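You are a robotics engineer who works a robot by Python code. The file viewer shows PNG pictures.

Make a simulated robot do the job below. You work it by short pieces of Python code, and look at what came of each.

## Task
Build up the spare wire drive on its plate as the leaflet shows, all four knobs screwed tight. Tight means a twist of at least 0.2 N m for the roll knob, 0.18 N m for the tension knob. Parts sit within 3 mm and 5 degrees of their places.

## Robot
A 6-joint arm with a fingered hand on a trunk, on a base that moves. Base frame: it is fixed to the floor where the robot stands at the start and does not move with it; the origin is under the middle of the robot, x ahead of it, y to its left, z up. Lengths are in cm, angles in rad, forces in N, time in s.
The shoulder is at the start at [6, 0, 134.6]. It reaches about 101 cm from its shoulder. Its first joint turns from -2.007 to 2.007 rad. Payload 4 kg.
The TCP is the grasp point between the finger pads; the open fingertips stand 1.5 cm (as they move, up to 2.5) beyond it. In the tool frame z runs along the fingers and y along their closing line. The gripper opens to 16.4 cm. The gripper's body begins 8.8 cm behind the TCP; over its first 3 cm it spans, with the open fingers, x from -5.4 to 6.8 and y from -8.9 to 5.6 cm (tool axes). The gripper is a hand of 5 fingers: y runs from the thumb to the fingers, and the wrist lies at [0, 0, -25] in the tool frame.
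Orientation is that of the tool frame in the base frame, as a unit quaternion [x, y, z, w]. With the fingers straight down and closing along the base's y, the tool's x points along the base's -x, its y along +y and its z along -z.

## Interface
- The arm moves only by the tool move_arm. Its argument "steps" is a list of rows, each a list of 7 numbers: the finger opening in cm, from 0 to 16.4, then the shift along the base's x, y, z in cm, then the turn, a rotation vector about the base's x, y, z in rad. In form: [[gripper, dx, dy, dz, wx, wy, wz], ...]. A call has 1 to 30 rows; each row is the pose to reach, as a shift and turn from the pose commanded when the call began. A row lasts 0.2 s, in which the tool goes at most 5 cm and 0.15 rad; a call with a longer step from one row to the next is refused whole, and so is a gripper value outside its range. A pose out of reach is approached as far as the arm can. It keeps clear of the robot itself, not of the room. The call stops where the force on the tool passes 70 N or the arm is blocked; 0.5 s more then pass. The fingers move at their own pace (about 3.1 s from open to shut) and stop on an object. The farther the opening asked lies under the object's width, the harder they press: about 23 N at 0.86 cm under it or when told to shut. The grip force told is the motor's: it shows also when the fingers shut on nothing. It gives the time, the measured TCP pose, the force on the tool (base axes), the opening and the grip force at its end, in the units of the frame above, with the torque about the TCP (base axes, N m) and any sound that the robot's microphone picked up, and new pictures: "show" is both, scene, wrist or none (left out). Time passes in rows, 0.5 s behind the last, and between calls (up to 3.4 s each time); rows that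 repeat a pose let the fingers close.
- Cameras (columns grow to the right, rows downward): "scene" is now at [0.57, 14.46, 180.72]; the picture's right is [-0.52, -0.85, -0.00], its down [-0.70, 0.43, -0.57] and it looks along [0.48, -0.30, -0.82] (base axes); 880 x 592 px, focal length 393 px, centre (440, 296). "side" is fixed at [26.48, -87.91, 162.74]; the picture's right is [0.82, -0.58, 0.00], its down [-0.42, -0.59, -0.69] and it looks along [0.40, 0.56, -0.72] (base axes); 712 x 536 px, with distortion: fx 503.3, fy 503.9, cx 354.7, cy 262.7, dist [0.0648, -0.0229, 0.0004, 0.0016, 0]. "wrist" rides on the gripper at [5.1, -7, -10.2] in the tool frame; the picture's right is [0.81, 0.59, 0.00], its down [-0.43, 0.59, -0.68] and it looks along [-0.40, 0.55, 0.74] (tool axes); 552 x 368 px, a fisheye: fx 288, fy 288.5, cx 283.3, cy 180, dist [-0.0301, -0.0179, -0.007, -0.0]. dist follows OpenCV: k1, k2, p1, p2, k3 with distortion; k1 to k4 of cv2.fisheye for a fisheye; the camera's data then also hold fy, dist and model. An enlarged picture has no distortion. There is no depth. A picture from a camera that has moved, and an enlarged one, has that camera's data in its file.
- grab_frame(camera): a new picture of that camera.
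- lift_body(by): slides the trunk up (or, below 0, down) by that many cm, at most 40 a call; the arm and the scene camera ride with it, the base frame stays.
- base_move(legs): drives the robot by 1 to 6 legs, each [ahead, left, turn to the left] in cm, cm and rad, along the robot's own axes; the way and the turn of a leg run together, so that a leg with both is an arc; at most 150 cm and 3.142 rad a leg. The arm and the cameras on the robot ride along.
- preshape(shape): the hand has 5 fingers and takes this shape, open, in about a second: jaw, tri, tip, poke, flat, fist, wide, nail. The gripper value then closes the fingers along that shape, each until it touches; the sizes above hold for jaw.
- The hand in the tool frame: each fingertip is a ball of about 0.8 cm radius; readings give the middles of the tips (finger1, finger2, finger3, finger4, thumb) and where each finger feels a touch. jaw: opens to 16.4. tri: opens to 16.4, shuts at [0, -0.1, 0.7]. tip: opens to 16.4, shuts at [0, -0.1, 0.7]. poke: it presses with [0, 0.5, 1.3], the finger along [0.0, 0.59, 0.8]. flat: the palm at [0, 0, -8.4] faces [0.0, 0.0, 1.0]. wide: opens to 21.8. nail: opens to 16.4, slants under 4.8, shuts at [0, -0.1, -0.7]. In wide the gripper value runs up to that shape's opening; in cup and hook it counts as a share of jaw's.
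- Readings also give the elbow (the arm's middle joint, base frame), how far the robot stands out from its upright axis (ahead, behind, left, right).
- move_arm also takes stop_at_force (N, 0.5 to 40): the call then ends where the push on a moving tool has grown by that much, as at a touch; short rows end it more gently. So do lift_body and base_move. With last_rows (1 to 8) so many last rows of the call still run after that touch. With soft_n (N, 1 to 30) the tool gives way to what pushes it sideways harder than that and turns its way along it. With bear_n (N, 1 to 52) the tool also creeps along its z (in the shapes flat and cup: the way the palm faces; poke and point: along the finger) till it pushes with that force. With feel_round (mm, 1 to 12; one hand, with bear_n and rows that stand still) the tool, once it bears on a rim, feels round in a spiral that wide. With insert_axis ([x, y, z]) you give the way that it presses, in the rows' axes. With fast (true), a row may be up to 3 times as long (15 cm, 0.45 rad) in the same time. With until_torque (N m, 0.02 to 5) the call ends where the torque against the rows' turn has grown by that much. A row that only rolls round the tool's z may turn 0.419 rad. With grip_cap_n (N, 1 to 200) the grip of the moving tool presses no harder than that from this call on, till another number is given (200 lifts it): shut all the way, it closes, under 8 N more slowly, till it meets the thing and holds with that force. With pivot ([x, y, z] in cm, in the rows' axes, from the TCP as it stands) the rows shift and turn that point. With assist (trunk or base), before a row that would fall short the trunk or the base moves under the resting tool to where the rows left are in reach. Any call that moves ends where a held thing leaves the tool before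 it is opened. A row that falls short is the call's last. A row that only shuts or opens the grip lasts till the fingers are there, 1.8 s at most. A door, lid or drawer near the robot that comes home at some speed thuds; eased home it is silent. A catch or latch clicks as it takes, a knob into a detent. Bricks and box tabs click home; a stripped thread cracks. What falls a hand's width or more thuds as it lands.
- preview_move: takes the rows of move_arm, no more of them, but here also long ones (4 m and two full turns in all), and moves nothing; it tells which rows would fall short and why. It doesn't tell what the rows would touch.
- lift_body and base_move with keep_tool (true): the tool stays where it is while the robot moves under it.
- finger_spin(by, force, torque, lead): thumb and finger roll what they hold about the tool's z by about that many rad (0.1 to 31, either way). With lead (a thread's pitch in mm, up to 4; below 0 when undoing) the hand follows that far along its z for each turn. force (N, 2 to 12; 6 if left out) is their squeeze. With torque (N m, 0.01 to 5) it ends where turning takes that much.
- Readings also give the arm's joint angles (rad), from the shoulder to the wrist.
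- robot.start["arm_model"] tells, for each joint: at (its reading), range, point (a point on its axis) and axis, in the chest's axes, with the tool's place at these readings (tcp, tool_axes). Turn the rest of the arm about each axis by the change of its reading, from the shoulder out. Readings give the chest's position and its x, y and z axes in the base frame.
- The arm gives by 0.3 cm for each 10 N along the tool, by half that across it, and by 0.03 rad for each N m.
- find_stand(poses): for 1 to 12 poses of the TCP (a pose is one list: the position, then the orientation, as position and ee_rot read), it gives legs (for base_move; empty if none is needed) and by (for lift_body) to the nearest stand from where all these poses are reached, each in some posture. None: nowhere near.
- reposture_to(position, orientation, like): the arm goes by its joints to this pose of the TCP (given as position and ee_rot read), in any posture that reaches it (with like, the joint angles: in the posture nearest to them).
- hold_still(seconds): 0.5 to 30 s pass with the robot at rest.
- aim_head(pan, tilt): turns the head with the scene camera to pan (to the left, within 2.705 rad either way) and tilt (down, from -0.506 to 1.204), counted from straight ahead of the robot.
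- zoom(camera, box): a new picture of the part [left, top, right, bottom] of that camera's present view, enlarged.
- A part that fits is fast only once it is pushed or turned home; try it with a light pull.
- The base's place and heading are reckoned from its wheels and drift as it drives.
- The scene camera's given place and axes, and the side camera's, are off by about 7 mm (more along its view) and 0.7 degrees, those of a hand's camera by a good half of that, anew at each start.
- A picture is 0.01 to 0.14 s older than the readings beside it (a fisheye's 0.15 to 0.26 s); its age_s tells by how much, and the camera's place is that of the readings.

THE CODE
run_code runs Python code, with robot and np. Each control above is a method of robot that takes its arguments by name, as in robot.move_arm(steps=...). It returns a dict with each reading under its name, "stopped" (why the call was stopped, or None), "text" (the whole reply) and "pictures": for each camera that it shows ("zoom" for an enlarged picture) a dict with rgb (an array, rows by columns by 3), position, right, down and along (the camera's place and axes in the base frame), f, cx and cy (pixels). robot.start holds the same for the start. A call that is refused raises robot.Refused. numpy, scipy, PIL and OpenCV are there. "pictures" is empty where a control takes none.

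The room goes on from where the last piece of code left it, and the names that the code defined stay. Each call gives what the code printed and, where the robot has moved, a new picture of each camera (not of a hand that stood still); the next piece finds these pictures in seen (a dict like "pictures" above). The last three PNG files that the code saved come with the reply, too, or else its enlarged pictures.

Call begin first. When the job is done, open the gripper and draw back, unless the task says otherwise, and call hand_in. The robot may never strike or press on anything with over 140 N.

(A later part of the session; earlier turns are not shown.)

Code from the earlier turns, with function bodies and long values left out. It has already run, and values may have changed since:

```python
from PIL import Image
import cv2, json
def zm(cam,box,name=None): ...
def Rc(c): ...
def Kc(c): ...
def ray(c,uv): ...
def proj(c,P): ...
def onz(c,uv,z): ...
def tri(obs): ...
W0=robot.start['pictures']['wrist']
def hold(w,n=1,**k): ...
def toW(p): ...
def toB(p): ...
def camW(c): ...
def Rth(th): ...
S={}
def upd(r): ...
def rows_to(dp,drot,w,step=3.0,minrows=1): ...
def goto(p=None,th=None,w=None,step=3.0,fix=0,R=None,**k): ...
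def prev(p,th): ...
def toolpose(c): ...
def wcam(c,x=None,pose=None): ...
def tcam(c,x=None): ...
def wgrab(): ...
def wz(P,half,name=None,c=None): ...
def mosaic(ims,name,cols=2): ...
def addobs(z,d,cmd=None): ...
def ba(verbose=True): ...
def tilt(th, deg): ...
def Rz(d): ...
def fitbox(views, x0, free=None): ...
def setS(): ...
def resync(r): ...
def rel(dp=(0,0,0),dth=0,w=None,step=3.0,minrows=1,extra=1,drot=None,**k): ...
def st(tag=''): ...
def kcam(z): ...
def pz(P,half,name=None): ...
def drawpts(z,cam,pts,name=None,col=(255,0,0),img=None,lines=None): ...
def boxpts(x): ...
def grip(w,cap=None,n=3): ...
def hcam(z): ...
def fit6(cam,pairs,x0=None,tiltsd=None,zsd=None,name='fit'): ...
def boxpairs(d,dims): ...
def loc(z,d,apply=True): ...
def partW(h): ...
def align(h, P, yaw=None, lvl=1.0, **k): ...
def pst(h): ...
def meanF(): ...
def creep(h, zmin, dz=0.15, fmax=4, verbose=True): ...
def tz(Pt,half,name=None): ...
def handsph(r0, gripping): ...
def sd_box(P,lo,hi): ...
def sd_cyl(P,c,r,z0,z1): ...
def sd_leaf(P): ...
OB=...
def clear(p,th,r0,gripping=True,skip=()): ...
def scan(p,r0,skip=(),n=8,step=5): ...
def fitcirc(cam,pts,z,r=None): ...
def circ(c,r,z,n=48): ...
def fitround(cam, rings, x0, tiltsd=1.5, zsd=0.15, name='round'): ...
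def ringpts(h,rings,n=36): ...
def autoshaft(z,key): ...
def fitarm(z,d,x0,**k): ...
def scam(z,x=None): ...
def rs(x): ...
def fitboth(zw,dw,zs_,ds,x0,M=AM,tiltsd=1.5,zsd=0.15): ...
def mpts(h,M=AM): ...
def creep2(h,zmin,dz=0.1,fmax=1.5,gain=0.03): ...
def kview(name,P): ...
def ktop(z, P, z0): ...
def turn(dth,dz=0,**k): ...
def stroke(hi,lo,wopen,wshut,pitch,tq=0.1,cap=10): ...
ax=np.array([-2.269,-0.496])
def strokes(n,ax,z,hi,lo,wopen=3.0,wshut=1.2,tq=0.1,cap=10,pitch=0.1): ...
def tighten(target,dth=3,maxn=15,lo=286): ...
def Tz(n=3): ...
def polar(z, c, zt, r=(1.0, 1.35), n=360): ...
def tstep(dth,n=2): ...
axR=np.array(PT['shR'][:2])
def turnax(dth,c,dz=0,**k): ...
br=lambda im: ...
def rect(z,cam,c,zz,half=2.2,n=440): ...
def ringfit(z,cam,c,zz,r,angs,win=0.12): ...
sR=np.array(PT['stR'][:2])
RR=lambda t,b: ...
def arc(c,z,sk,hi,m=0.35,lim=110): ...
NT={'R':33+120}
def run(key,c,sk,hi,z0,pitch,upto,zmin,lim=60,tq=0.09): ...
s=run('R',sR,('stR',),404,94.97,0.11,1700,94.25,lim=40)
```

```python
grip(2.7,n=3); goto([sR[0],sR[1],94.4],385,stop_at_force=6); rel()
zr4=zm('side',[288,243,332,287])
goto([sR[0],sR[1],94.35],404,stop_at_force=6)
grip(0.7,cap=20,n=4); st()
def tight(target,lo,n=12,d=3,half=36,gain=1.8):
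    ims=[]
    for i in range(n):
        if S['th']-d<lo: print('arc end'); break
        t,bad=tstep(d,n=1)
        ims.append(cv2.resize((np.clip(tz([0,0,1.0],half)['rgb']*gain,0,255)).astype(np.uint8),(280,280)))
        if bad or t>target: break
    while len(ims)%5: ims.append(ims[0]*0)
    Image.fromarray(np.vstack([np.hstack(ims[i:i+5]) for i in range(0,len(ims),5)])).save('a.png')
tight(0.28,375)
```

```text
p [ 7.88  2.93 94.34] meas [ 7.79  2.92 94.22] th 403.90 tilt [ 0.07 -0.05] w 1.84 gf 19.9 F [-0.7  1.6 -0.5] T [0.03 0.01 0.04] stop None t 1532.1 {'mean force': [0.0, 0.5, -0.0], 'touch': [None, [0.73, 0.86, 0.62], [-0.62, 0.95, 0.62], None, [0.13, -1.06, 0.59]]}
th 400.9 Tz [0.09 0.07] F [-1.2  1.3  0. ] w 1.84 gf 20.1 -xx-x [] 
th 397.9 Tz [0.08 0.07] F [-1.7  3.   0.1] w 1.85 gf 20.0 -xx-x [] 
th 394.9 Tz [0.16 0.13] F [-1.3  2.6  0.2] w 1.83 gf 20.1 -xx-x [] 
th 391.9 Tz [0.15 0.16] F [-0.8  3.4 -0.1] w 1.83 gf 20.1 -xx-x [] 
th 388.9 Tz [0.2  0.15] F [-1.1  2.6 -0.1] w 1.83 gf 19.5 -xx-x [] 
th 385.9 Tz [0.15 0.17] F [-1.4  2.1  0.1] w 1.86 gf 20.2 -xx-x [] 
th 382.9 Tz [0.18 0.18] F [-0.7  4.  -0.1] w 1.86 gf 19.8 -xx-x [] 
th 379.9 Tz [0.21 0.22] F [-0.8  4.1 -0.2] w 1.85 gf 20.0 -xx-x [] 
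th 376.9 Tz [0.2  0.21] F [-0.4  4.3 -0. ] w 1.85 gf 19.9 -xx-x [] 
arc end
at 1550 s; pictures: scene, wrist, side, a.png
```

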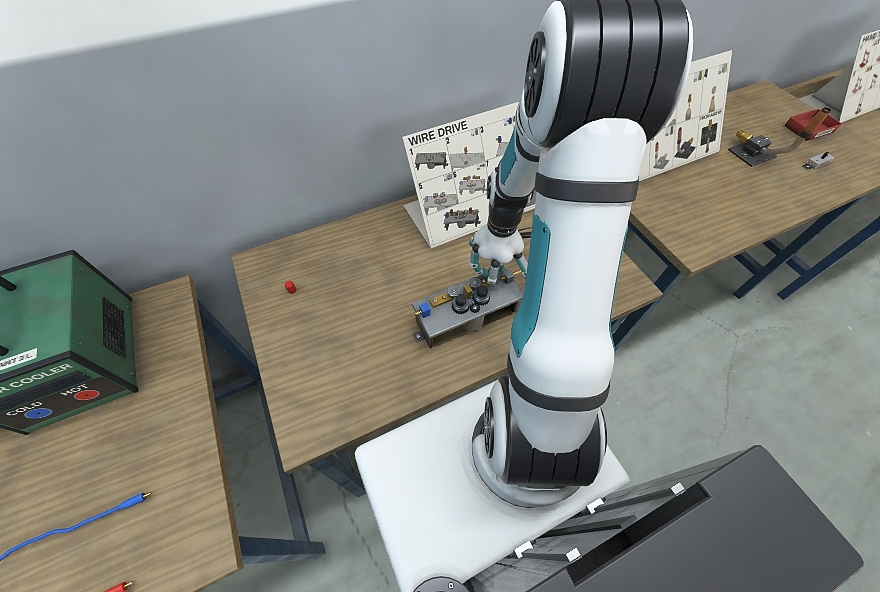

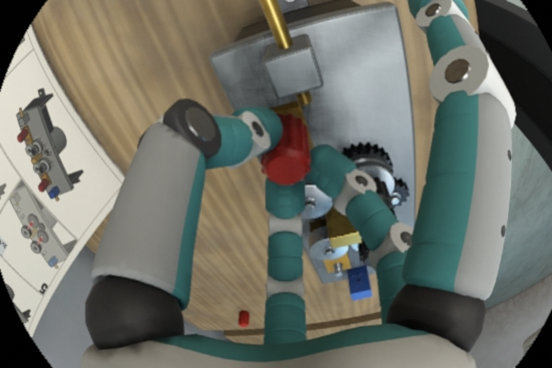

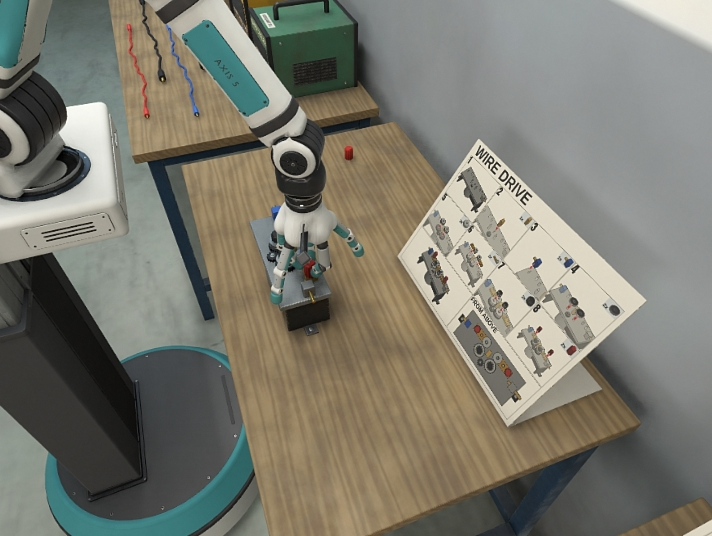

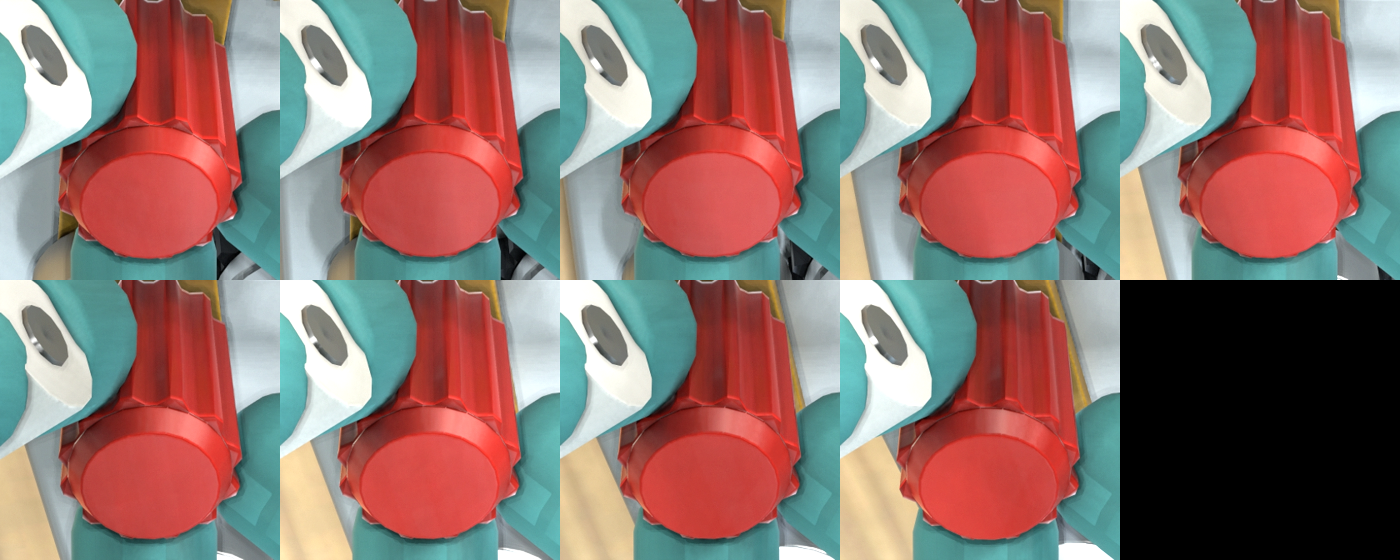

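```python
grip(2.7,n=3); goto([sR[0],sR[1]+0.03,94.35],404,stop_at_force=6)
grip(0.7,cap=22,n=4); st()
tight(0.285,375)
```

```text
p [ 7.9   2.92 94.34] meas [ 7.97  2.85 94.27] th 403.94 tilt [-0.05 -0.07] w 1.8 gf 17.9 F [0.1 0.7 0.5] T [-0.    0.01 -0.01] stop None t 1554.4 {'mean force': [-0.5, 0.1, 0.1], 'touch': [None, [0.66, 0.97, 0.66], [-0.58, 0.9, 0.71], None, [-0.02, -1.19, 0.58]]}
th 400.9 Tz [ 0.01 -0.03] F [ 0.2  0.3 -0.1] w 1.83 gf 21.7 -xx-x [] 
th 397.9 Tz [0.01 0.  ] F [0.5 0.7 0.2] w 1.81 gf 21.9 -xx-x [] 
th 394.9 Tz [0.06 0.05] F [-1.   2.2 -0.3] w 1.81 gf 21.6 -xx-x [] 
th 391.9 Tz [0.19 0.14] F [-1.5  2.4 -0.2] w 1.8 gf 22.1 -xx-x [] 
th 389.0 Tz [0.21 0.24] F [-1.2  2.2 -0.1] w 1.8 gf 21.8 -xx-x [] 
th 386.1 Tz [0.17 0.23] F [-0.9  1.3  0.1] w 1.82 gf 22.0 -xx-x [] 
th 383.1 Tz [0.19 0.22] F [ 1.5 -0.4 -0.5] w 1.82 gf 21.9 -xx-x [] 
th 380.1 Tz [0.25 0.25] F [ 1.5 -0.4 -3.3] w 1.83 gf 22.0 -xx-x [] 
th 377.1 Tz [0.28 0.25] F [ 1.5 -0.2 -2.8] w 1.83 gf 21.4 -xx-x [] 
arc end
at 1573 s; pictures: scene, wrist, side, a.png
```

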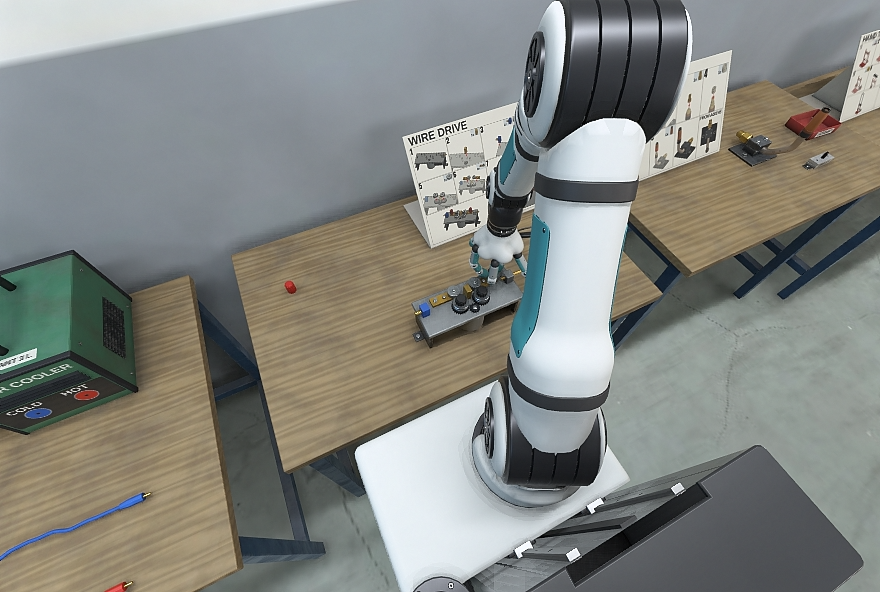

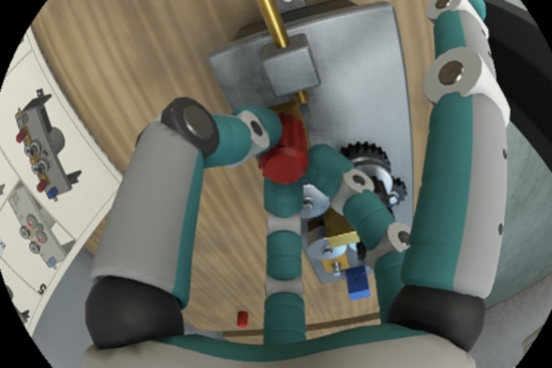

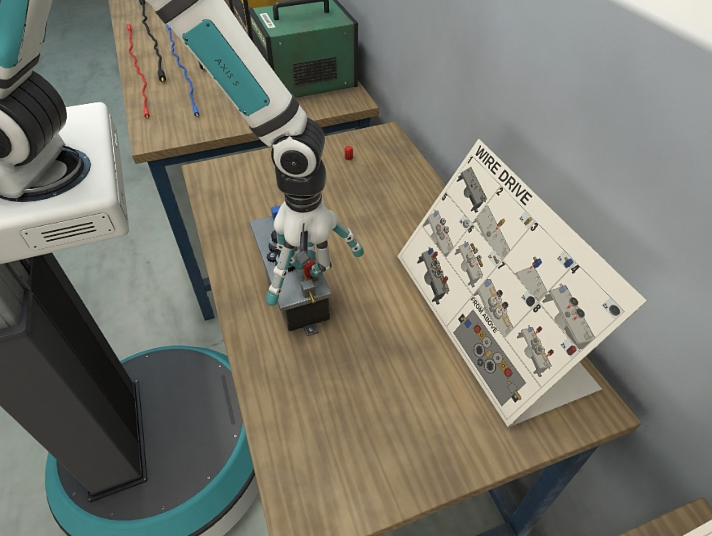

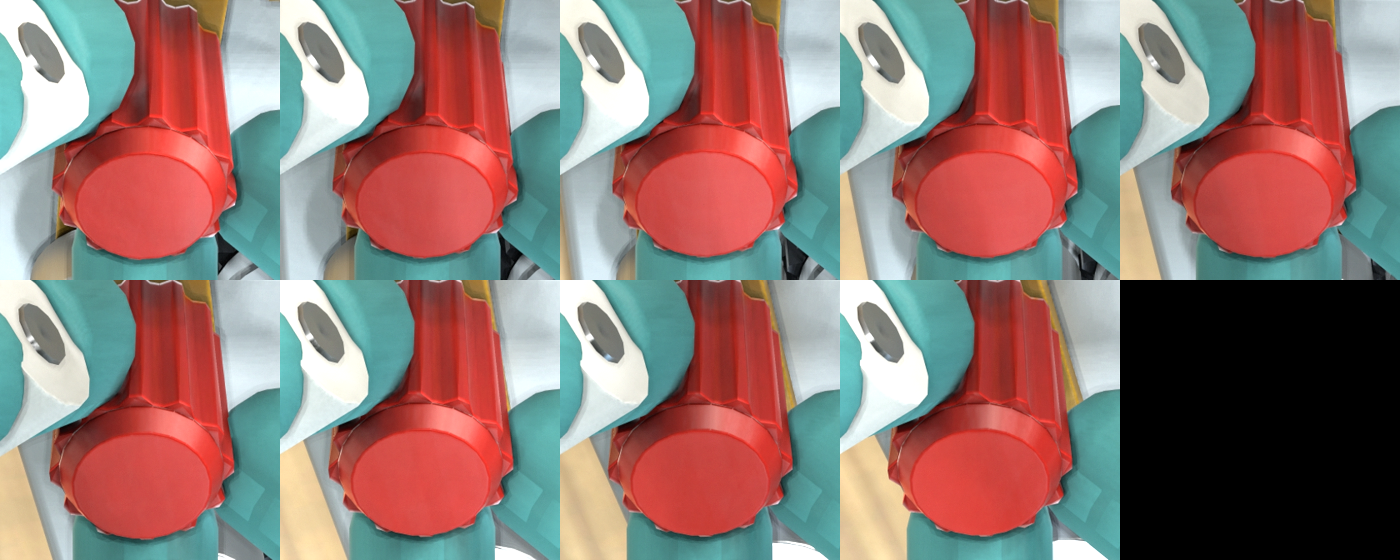

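```python
grip(2.7,n=3); goto([sR[0],sR[1],94.45],390,stop_at_force=6); goto([None,None,102]); 
OB['tR']=('c',sR.copy(),1.17,91,94.55)
for nm,c,sk,rg in(('R',axR,('shR','shRt','kR'),range(180,265,5)),('L',ax,('shL','shLt','kL'),range(280,365,5))):
    print(nm,' '.join('%d:%.1f%s'%(th,*min(clear([c[0],c[1],94.3],th,2.3,True,sk)[0],clear([c[0],c[1],94.3],th,2.3,False,sk)[0],clear([c[0],c[1],94.3],th,1.8,True,sk)[0])) for th in rg))
goto([ax[0],ax[1],102],338,w=3.0); rel(); st()
zq=zm('side',[262,226,332,296],'b.png')
```

```text
R 180:0.1mid 185:0.3mid 190:0.4kL 195:0.4rR 200:0.4rR 205:0.4rR 210:0.4rR 215:0.4rR 220:0.4rR 225:0.4rR 230:0.4hR 235:0.4hR 240:0.4rR 245:0.4rR 250:0.4rR 255:0.4mid 260:0.2mid
L 280:0.2mid 285:0.4mid 290:0.4rL 295:0.1tR 300:-0.8tR 305:-0.9tR 310:-0.9tR 315:-0.5tR 320:0.4tR 325:0.4rL 330:0.4rL 335:0.4rL 340:0.4rL 345:0.4rL 350:0.4kR 355:0.3mid 360:0.1mid
 p [ -2.26  -0.49 102.01] meas [ -2.26  -0.51 101.98] th 338.01 tilt [0.01 0.1 ] w 2.87 gf 0.1 F [ 0.4 -0.1 -0.6] T [ 0.03 -0.02  0.01] stop None t 1579.8 {'mean force': [0.1, 0.1, 0.3]}
at 1580 s; pictures: scene, wrist, side, b.png
```

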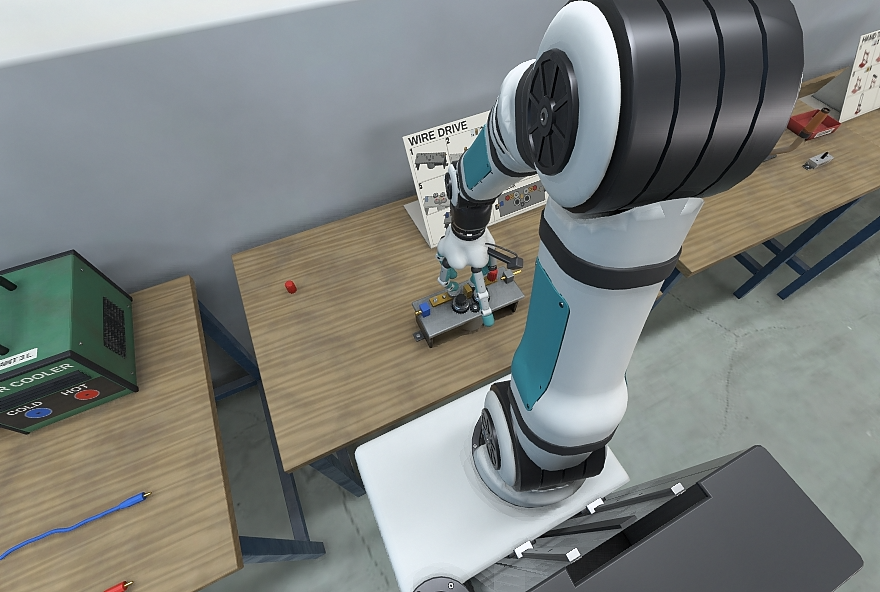

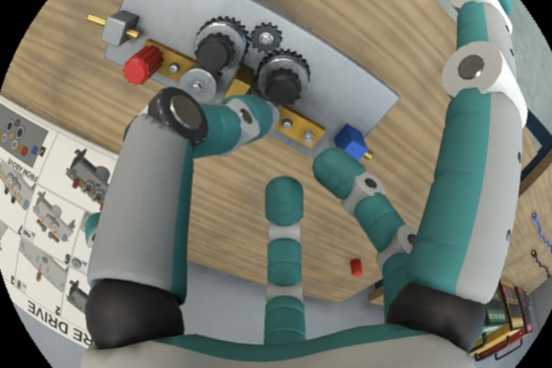

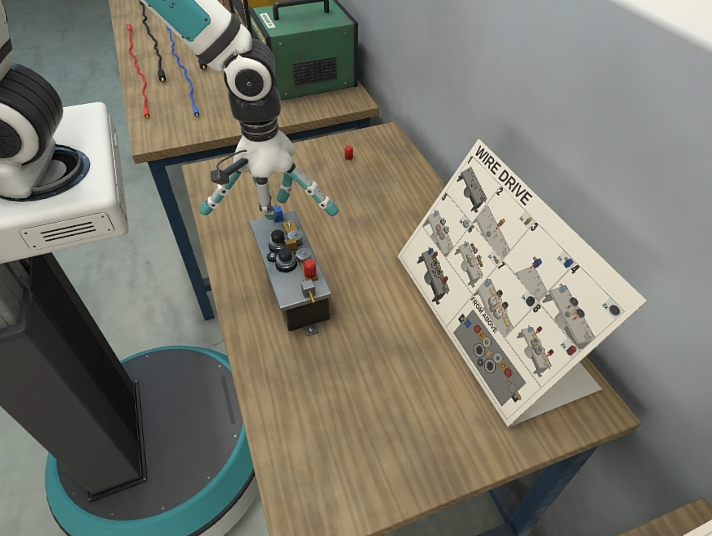

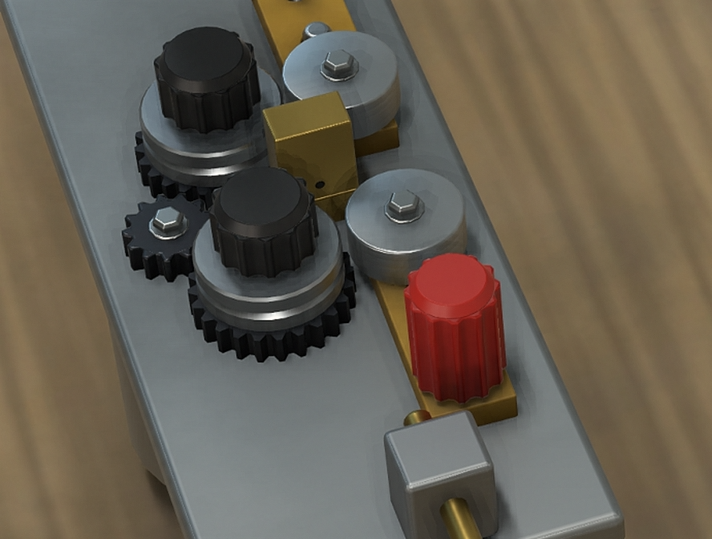

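```python
goto([axR[0],axR[1],102],215); goto([axR[0],axR[1],96.5],215); goto([axR[0],axR[1],94.32],215,stop_at_force=4); rel()
zT0=zm('side',[265,235,310,275]); zw0=pz([axR[0],axR[1],93.5],36)
grip(1.0,cap=18,n=4); st()
ims=[]
for i in range(10):
    t,bad=tstep(-3,n=1)
    ims.append(cv2.resize((np.clip(tz([0,0,1.0],32)['rgb']*2.0,0,255)).astype(np.uint8),(280,280)))
    if bad or t<-0.15: break
while len(ims)%5: ims.append(ims[0]*0)
Image.fromarray(np.vstack([np.hstack(ims[i:i+5]) for i in range(0,len(ims),5)])).save('a.png')
```

```text
p [ 3.15 -0.52 94.34] meas [ 3.13 -0.45 94.38] th 214.98 tilt [ 0.02 -0.04] w 2.34 gf 11.8 F [-0.1  0.1 -0.5] T [0.01 0.01 0.01] stop None t 1588.8 {'mean force': [0.2, 0.7, 0.1], 'touch': [None, [0.68, 1.06, 0.56], [-0.82, 1.16, 0.59], None, [-0.06, -1.26, 0.64]]}
th 218.0 Tz [-0.06 -0.09] F [-1.2  1.3 -0.2] w 2.33 gf 17.8 -xx-x [] 
th 221.0 Tz [-0.11 -0.07] F [-0.6  1.   0.1] w 2.36 gf 18.0 -xx-x [] 
th 223.9 Tz [-0.11 -0.1 ] F [-1.4 -1.  -0.6] w 2.36 gf 17.7 -xx-x [] 
th 226.9 Tz [-0.09 -0.11] F [-1.8 -1.3 -0.1] w 2.37 gf 18.3 -xx-x [] 
th 229.9 Tz [-0.09 -0.07] F [-0.7 -1.5 -0.5] w 2.32 gf 18.0 -xx-x [] 
th 232.9 Tz [-0.05 -0.06] F [-0.4  0.2  0. ] w 2.33 gf 18.0 -xx-x [] 
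th 235.9 Tz [-0.06 -0.04] F [-1.1 -0.8 -0.3] w 2.33 gf 18.2 -xx-x [] 
th 238.9 Tz [-0.08 -0.11] F [-1.4 -1.7  0.6] w 2.33 gf 18.2 -xx-x [] 
th 241.9 Tz [-0.08 -0.09] F [-1.1 -1.4 -0.3] w 2.31 gf 18.1 -xx-x [] 
th 244.9 Tz [-0.07 -0.05] F [ 0.8 -1.   0.2] w 2.31 gf 18.1 -xx-x []
at 1606 s; pictures: scene, wrist, side, a.png
```

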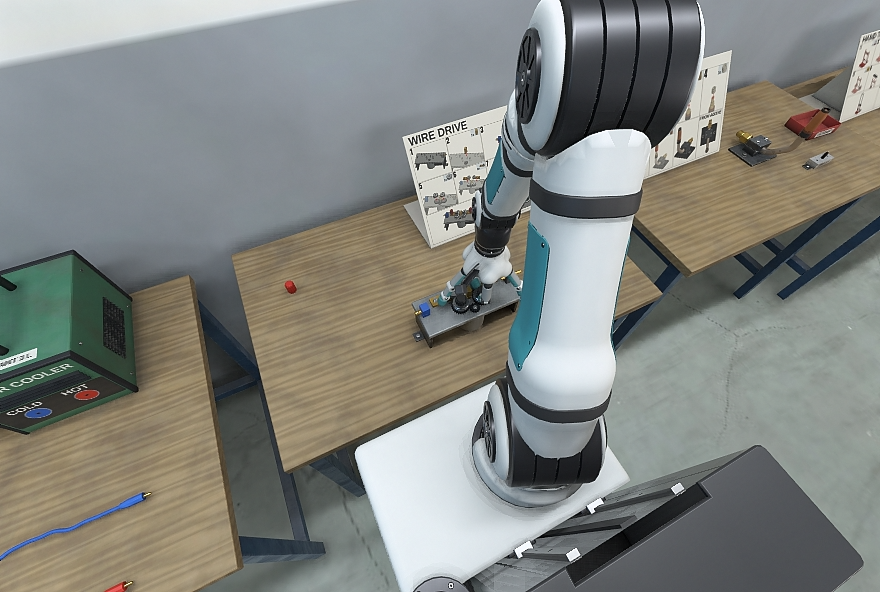

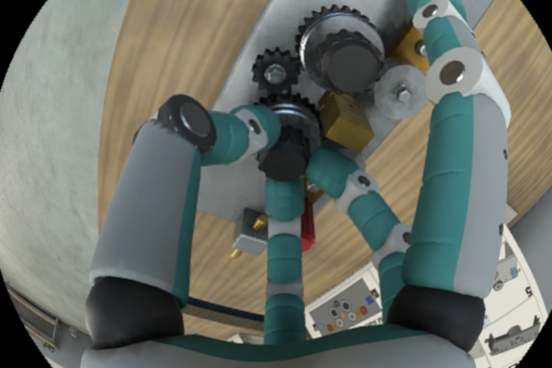

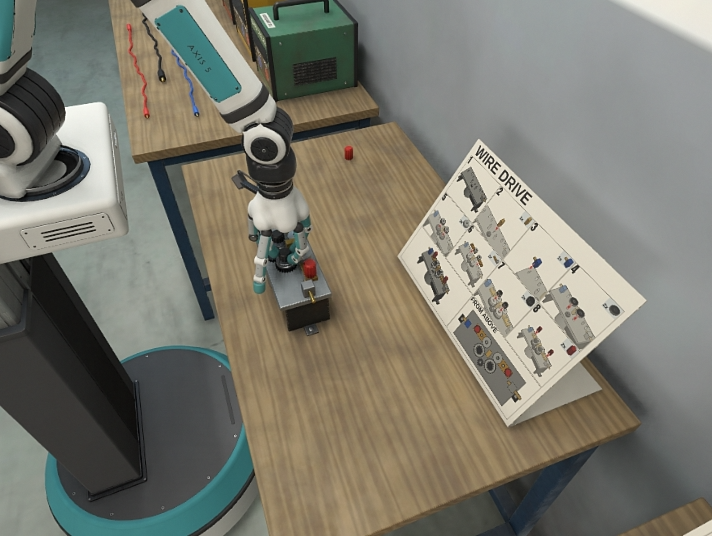

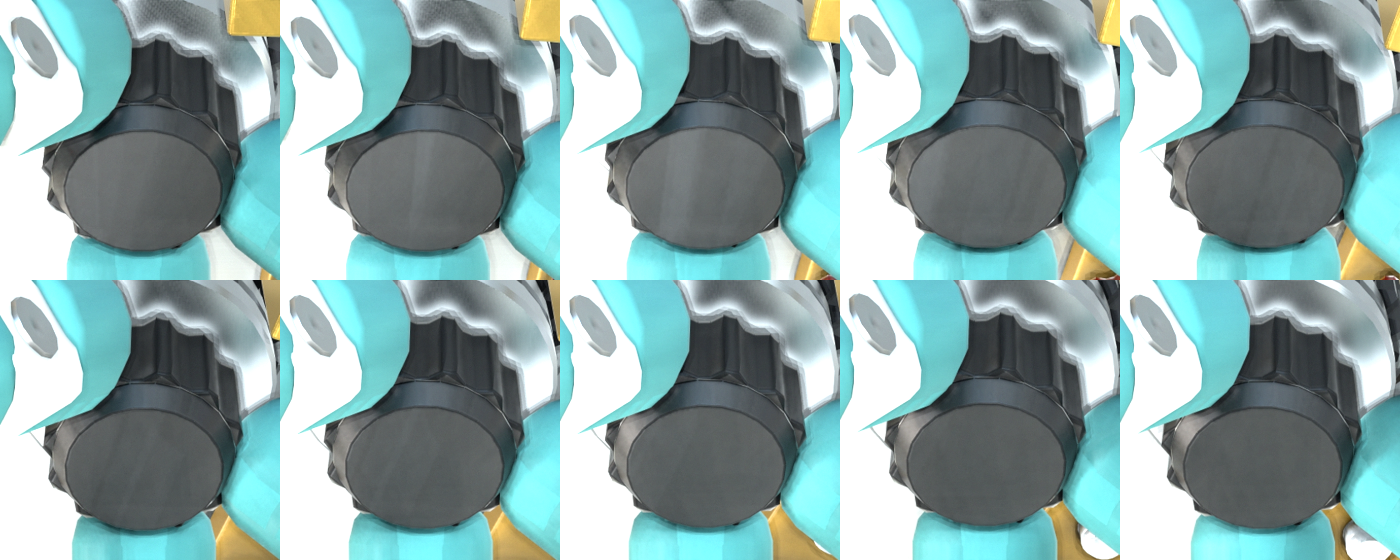

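```python
def sweep(target,lo,n=15,d=3,half=32,gain=2.0,side=None):
    ims=[];sd=[]
    for i in range(n):
        if S['th']-d<lo: print('arc end'); break
        t,bad=tstep(d,n=1)
        ims.append(cv2.resize((np.clip(tz([0,0,1.0],half)['rgb']*gain,0,255)).astype(np.uint8),(280,280)))
        if bad or t>target: break
    while len(ims)%5: ims.append(ims[0]*0)
    Image.fromarray(np.vstack([np.hstack(ims[i:i+5]) for i in range(0,len(ims),5)])).save('a.png')
sweep(0.3,192,n=17)
zT1=zm('side',[265,235,310,275],'b.png')
```

```text
th 241.9 Tz [-0.02 -0.01] F [-0.3  0.7  0. ] w 2.3 gf 12.2 -xx-x [] 
th 238.9 Tz [0.09 0.06] F [-1.5  1.  -0. ] w 2.36 gf 18.1 -xx-x [] 
th 235.9 Tz [0.07 0.07] F [-0.8  0.9 -0.1] w 2.34 gf 18.4 -xx-x [] 
th 232.9 Tz [0.07 0.08] F [-0.9  1.2 -0.1] w 2.31 gf 17.4 -xx-x [] 
th 229.9 Tz [0.12 0.09] F [-1.   1.6 -0.1] w 2.3 gf 17.8 -xx-x [] 
th 227.0 Tz [0.1 0.1] F [-1.4 -0.2 -0. ] w 2.33 gf 17.9 -xx-x [] 
th 223.9 Tz [0.1  0.11] F [-2.5  0.5 -0.2] w 2.33 gf 17.9 -xx-x [] 
th 221.0 Tz [0.11 0.11] F [-0.7  1.5  0. ] w 2.33 gf 17.5 -xx-x [] 
th 218.0 Tz [0.06 0.13] F [-0.6  1.3  0.4] w 2.33 gf 18.4 -xx-x [] 
th 215.0 Tz [0.1  0.13] F [-0.1  1.8 -0.3] w 2.33 gf 17.3 -xx-x [] 
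th 212.0 Tz [0.15 0.07] F [-0.2  0.9 -0.6] w 2.33 gf 18.4 -xx-x [] 
th 209.0 Tz [0.14 0.15] F [-0.4  1.3  0.1] w 2.33 gf 18.3 -xx-x [] 
th 206.0 Tz [0.14 0.17] F [-0.4  1.   0.2] w 2.36 gf 18.0 -xx-x [] 
th 203.1 Tz [0.21 0.21] F [-0.9 -0.  -0. ] w 2.35 gf 18.1 -xx-x [] 
th 200.1 Tz [0.3  0.29] F [-1.1  1.1 -0.1] w 2.37 gf 17.8 -xx-x [] 
th 197.1 Tz [0.34 0.31] F [-0.7  1.6  0.1] w 2.28 gf 17.8 -xx-x []
at 1636 s; pictures: scene, wrist, side, a.png, b.png
```

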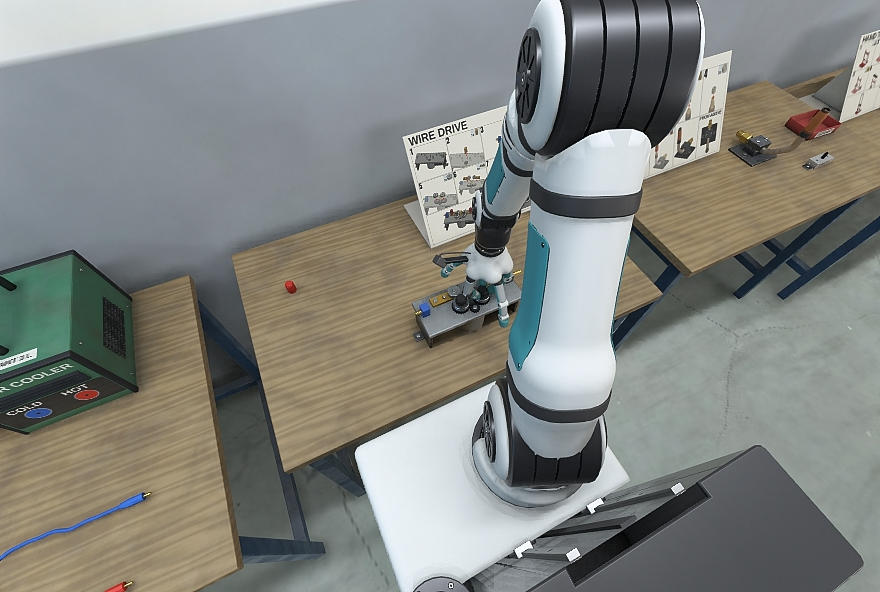

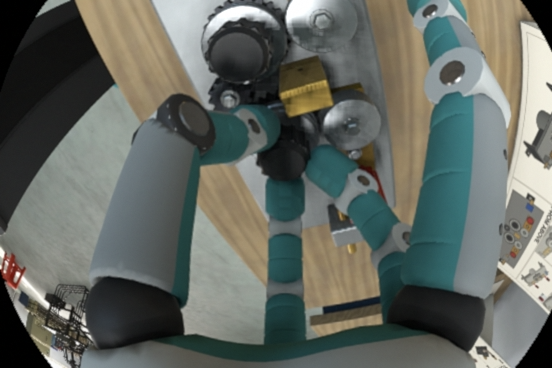

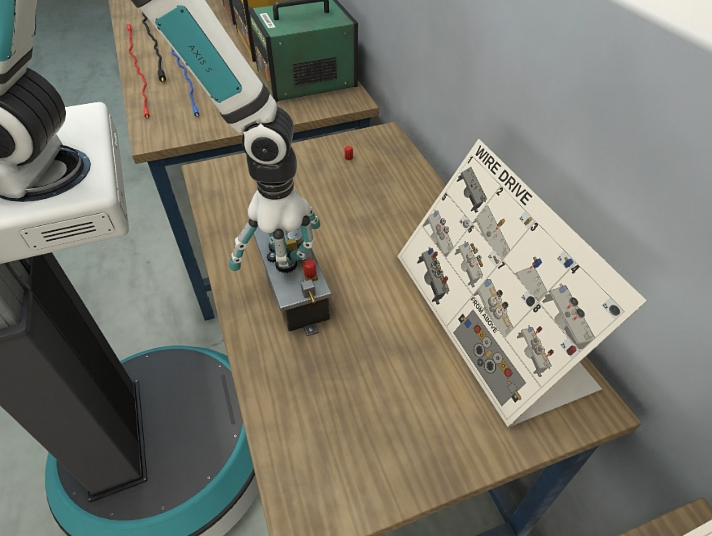

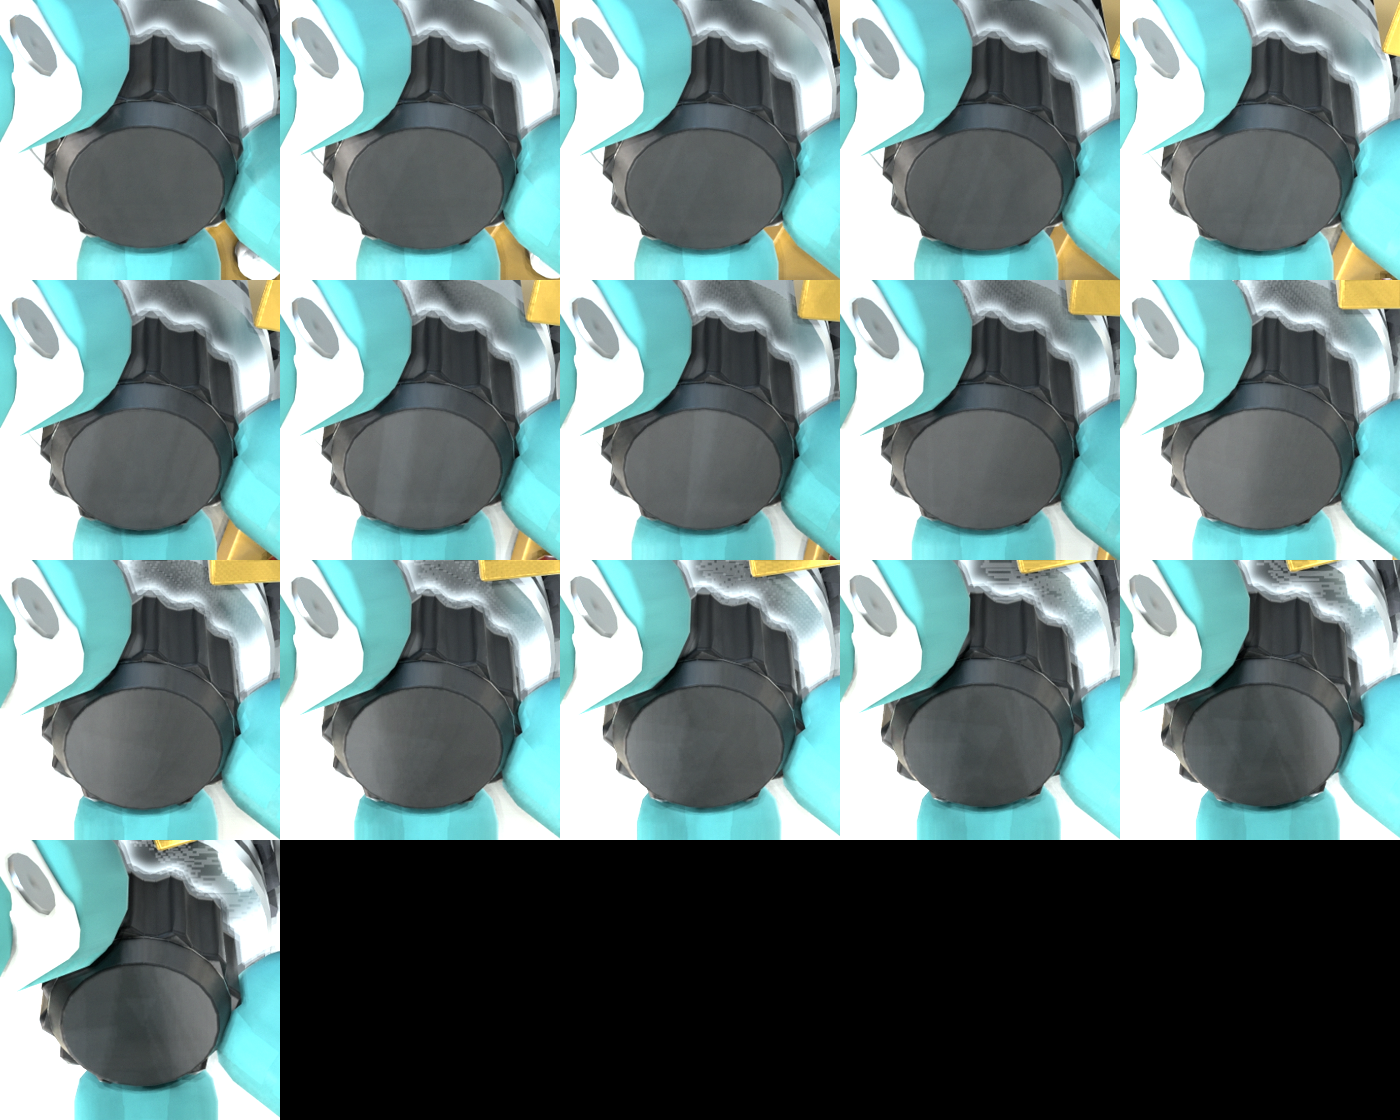

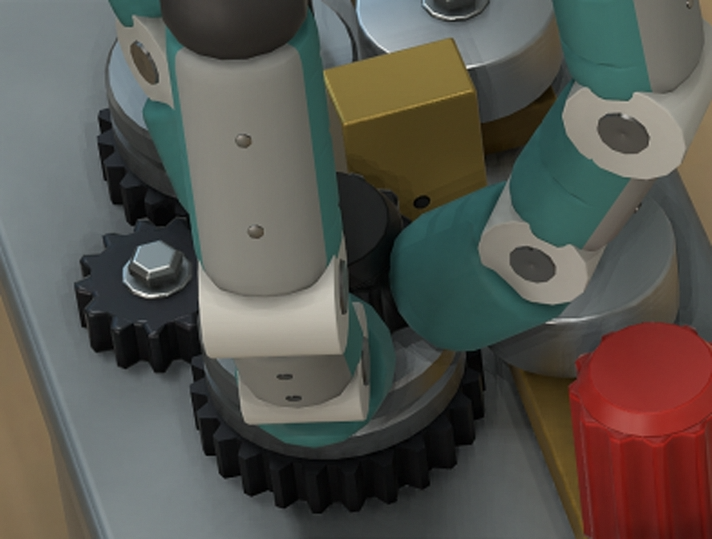

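```python
rel(dth=5,extra=1); grip(3.0,n=3); goto([axR[0],axR[1],94.4],215,stop_at_force=5); goto([None,None,103])
# gap estimate from the side view
cam=scam(zq)
im=np.ascontiguousarray(np.clip(rect(zq,cam,sR,91.02).astype(float)*1.6,0,255).astype(np.uint8))
for a in np.linspace(0,2*np.pi,48): cv2.circle(im,(int(16*(219.5+1.16*99.8*np.cos(a))),int(16*(219.5+1.16*99.8*np.sin(a)))),16,(0,255,0),-1,cv2.LINE_AA,4)
Image.fromarray(im).save('a.png')
print(ringfit(zq,cam,sR,94.5,0.85,np.arange(0,360,8)))
```

```text
[-0.024  0.     0.848  0.011]
at 1640 s; pictures: scene, wrist, side, a.png
```

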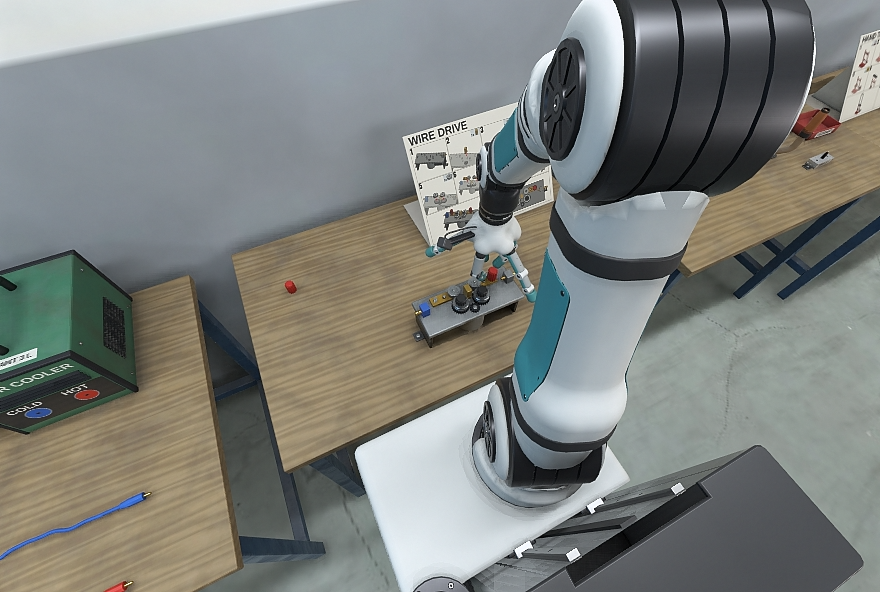

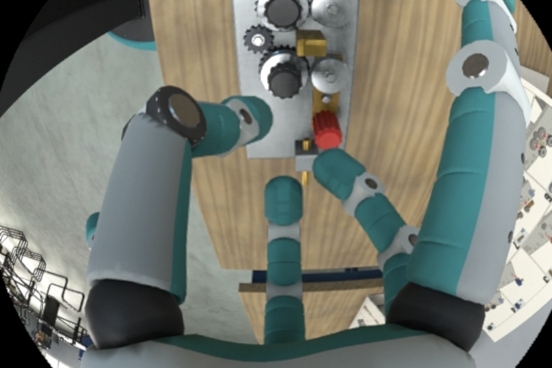

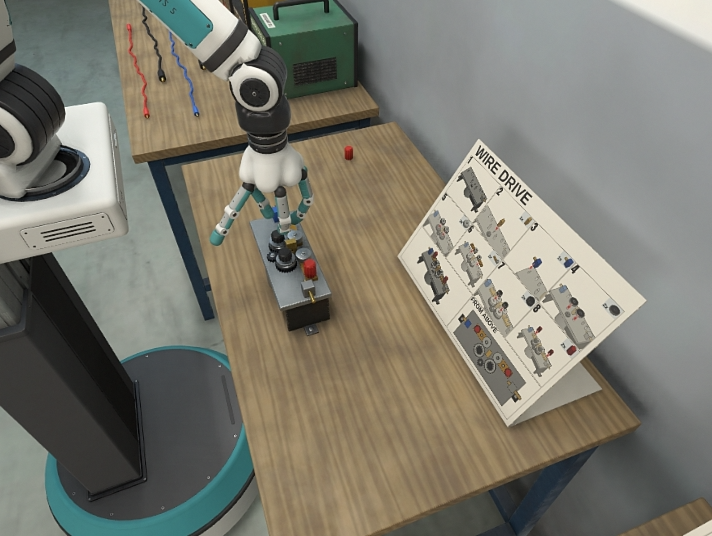

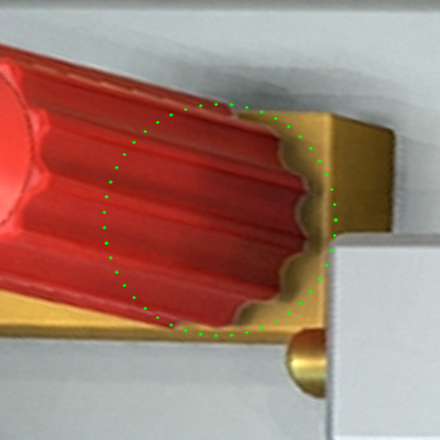

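```python
print(clear([16,16,97],306,2.3,False), clear([16,16,103],306,2.3,False))
goto([16,16,103],306); goto([16,16,97],306,stop_at_force=5); rel()
print(proj(kcam(W0),[11.5,26.4,86.6]) if False else '')
za=pz([11.0,26.6,86.9],70,'a.png')
```

```text
[(3.41, 'tR'), (5.4, 'out')] [(8.9, 'tR'), (10.62, 'out')]
at 1647 s; pictures: scene, wrist, side, a.png
```

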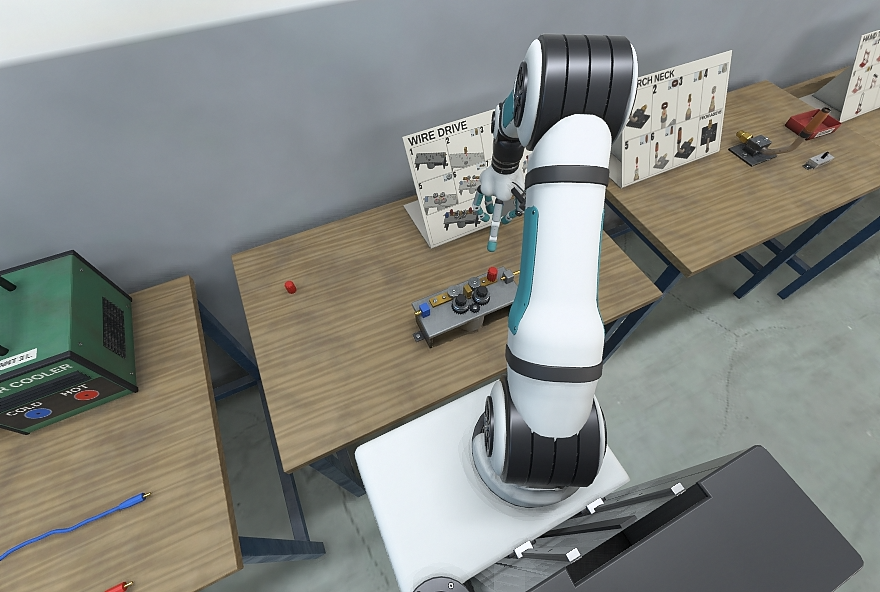

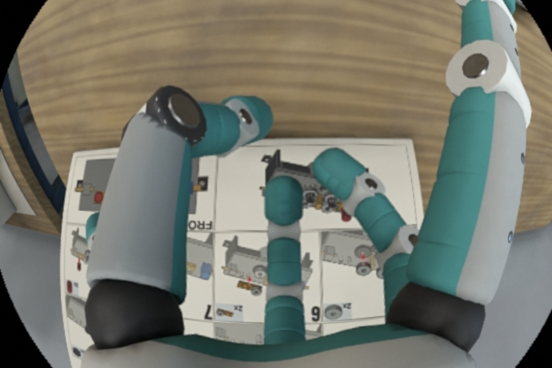

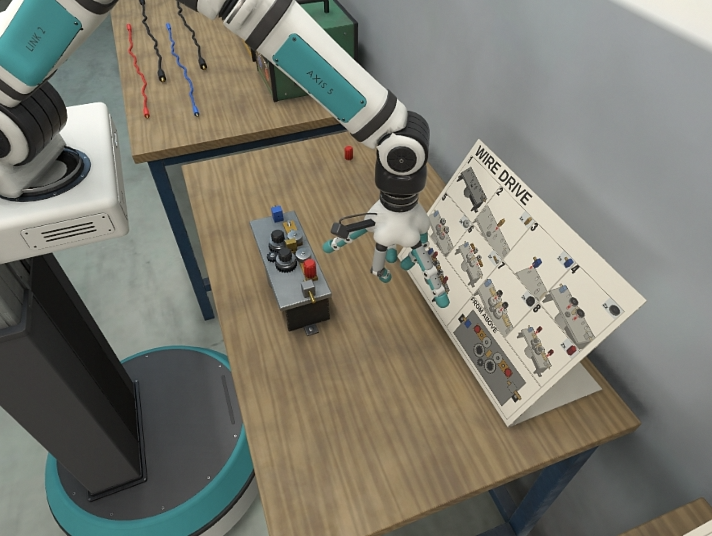

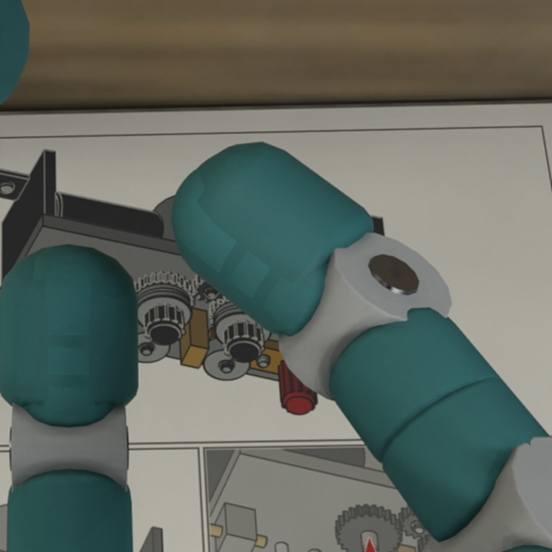

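```python
print(clear([6.5,16,97.5],306,2.3,False))
goto([6.8,16,97.5],306,stop_at_force=5); rel()
za=pz([11.5,26.9,87.4],32)
Image.fromarray(cv2.resize(za['rgb'][::-1,::-1],None,fx=2,fy=2,interpolation=cv2.INTER_CUBIC)).save('a.png')
```

```text
[(5.3, 'mid'), (5.75, 'aL')]
at 1652 s; pictures: scene, wrist, side, a.png
```

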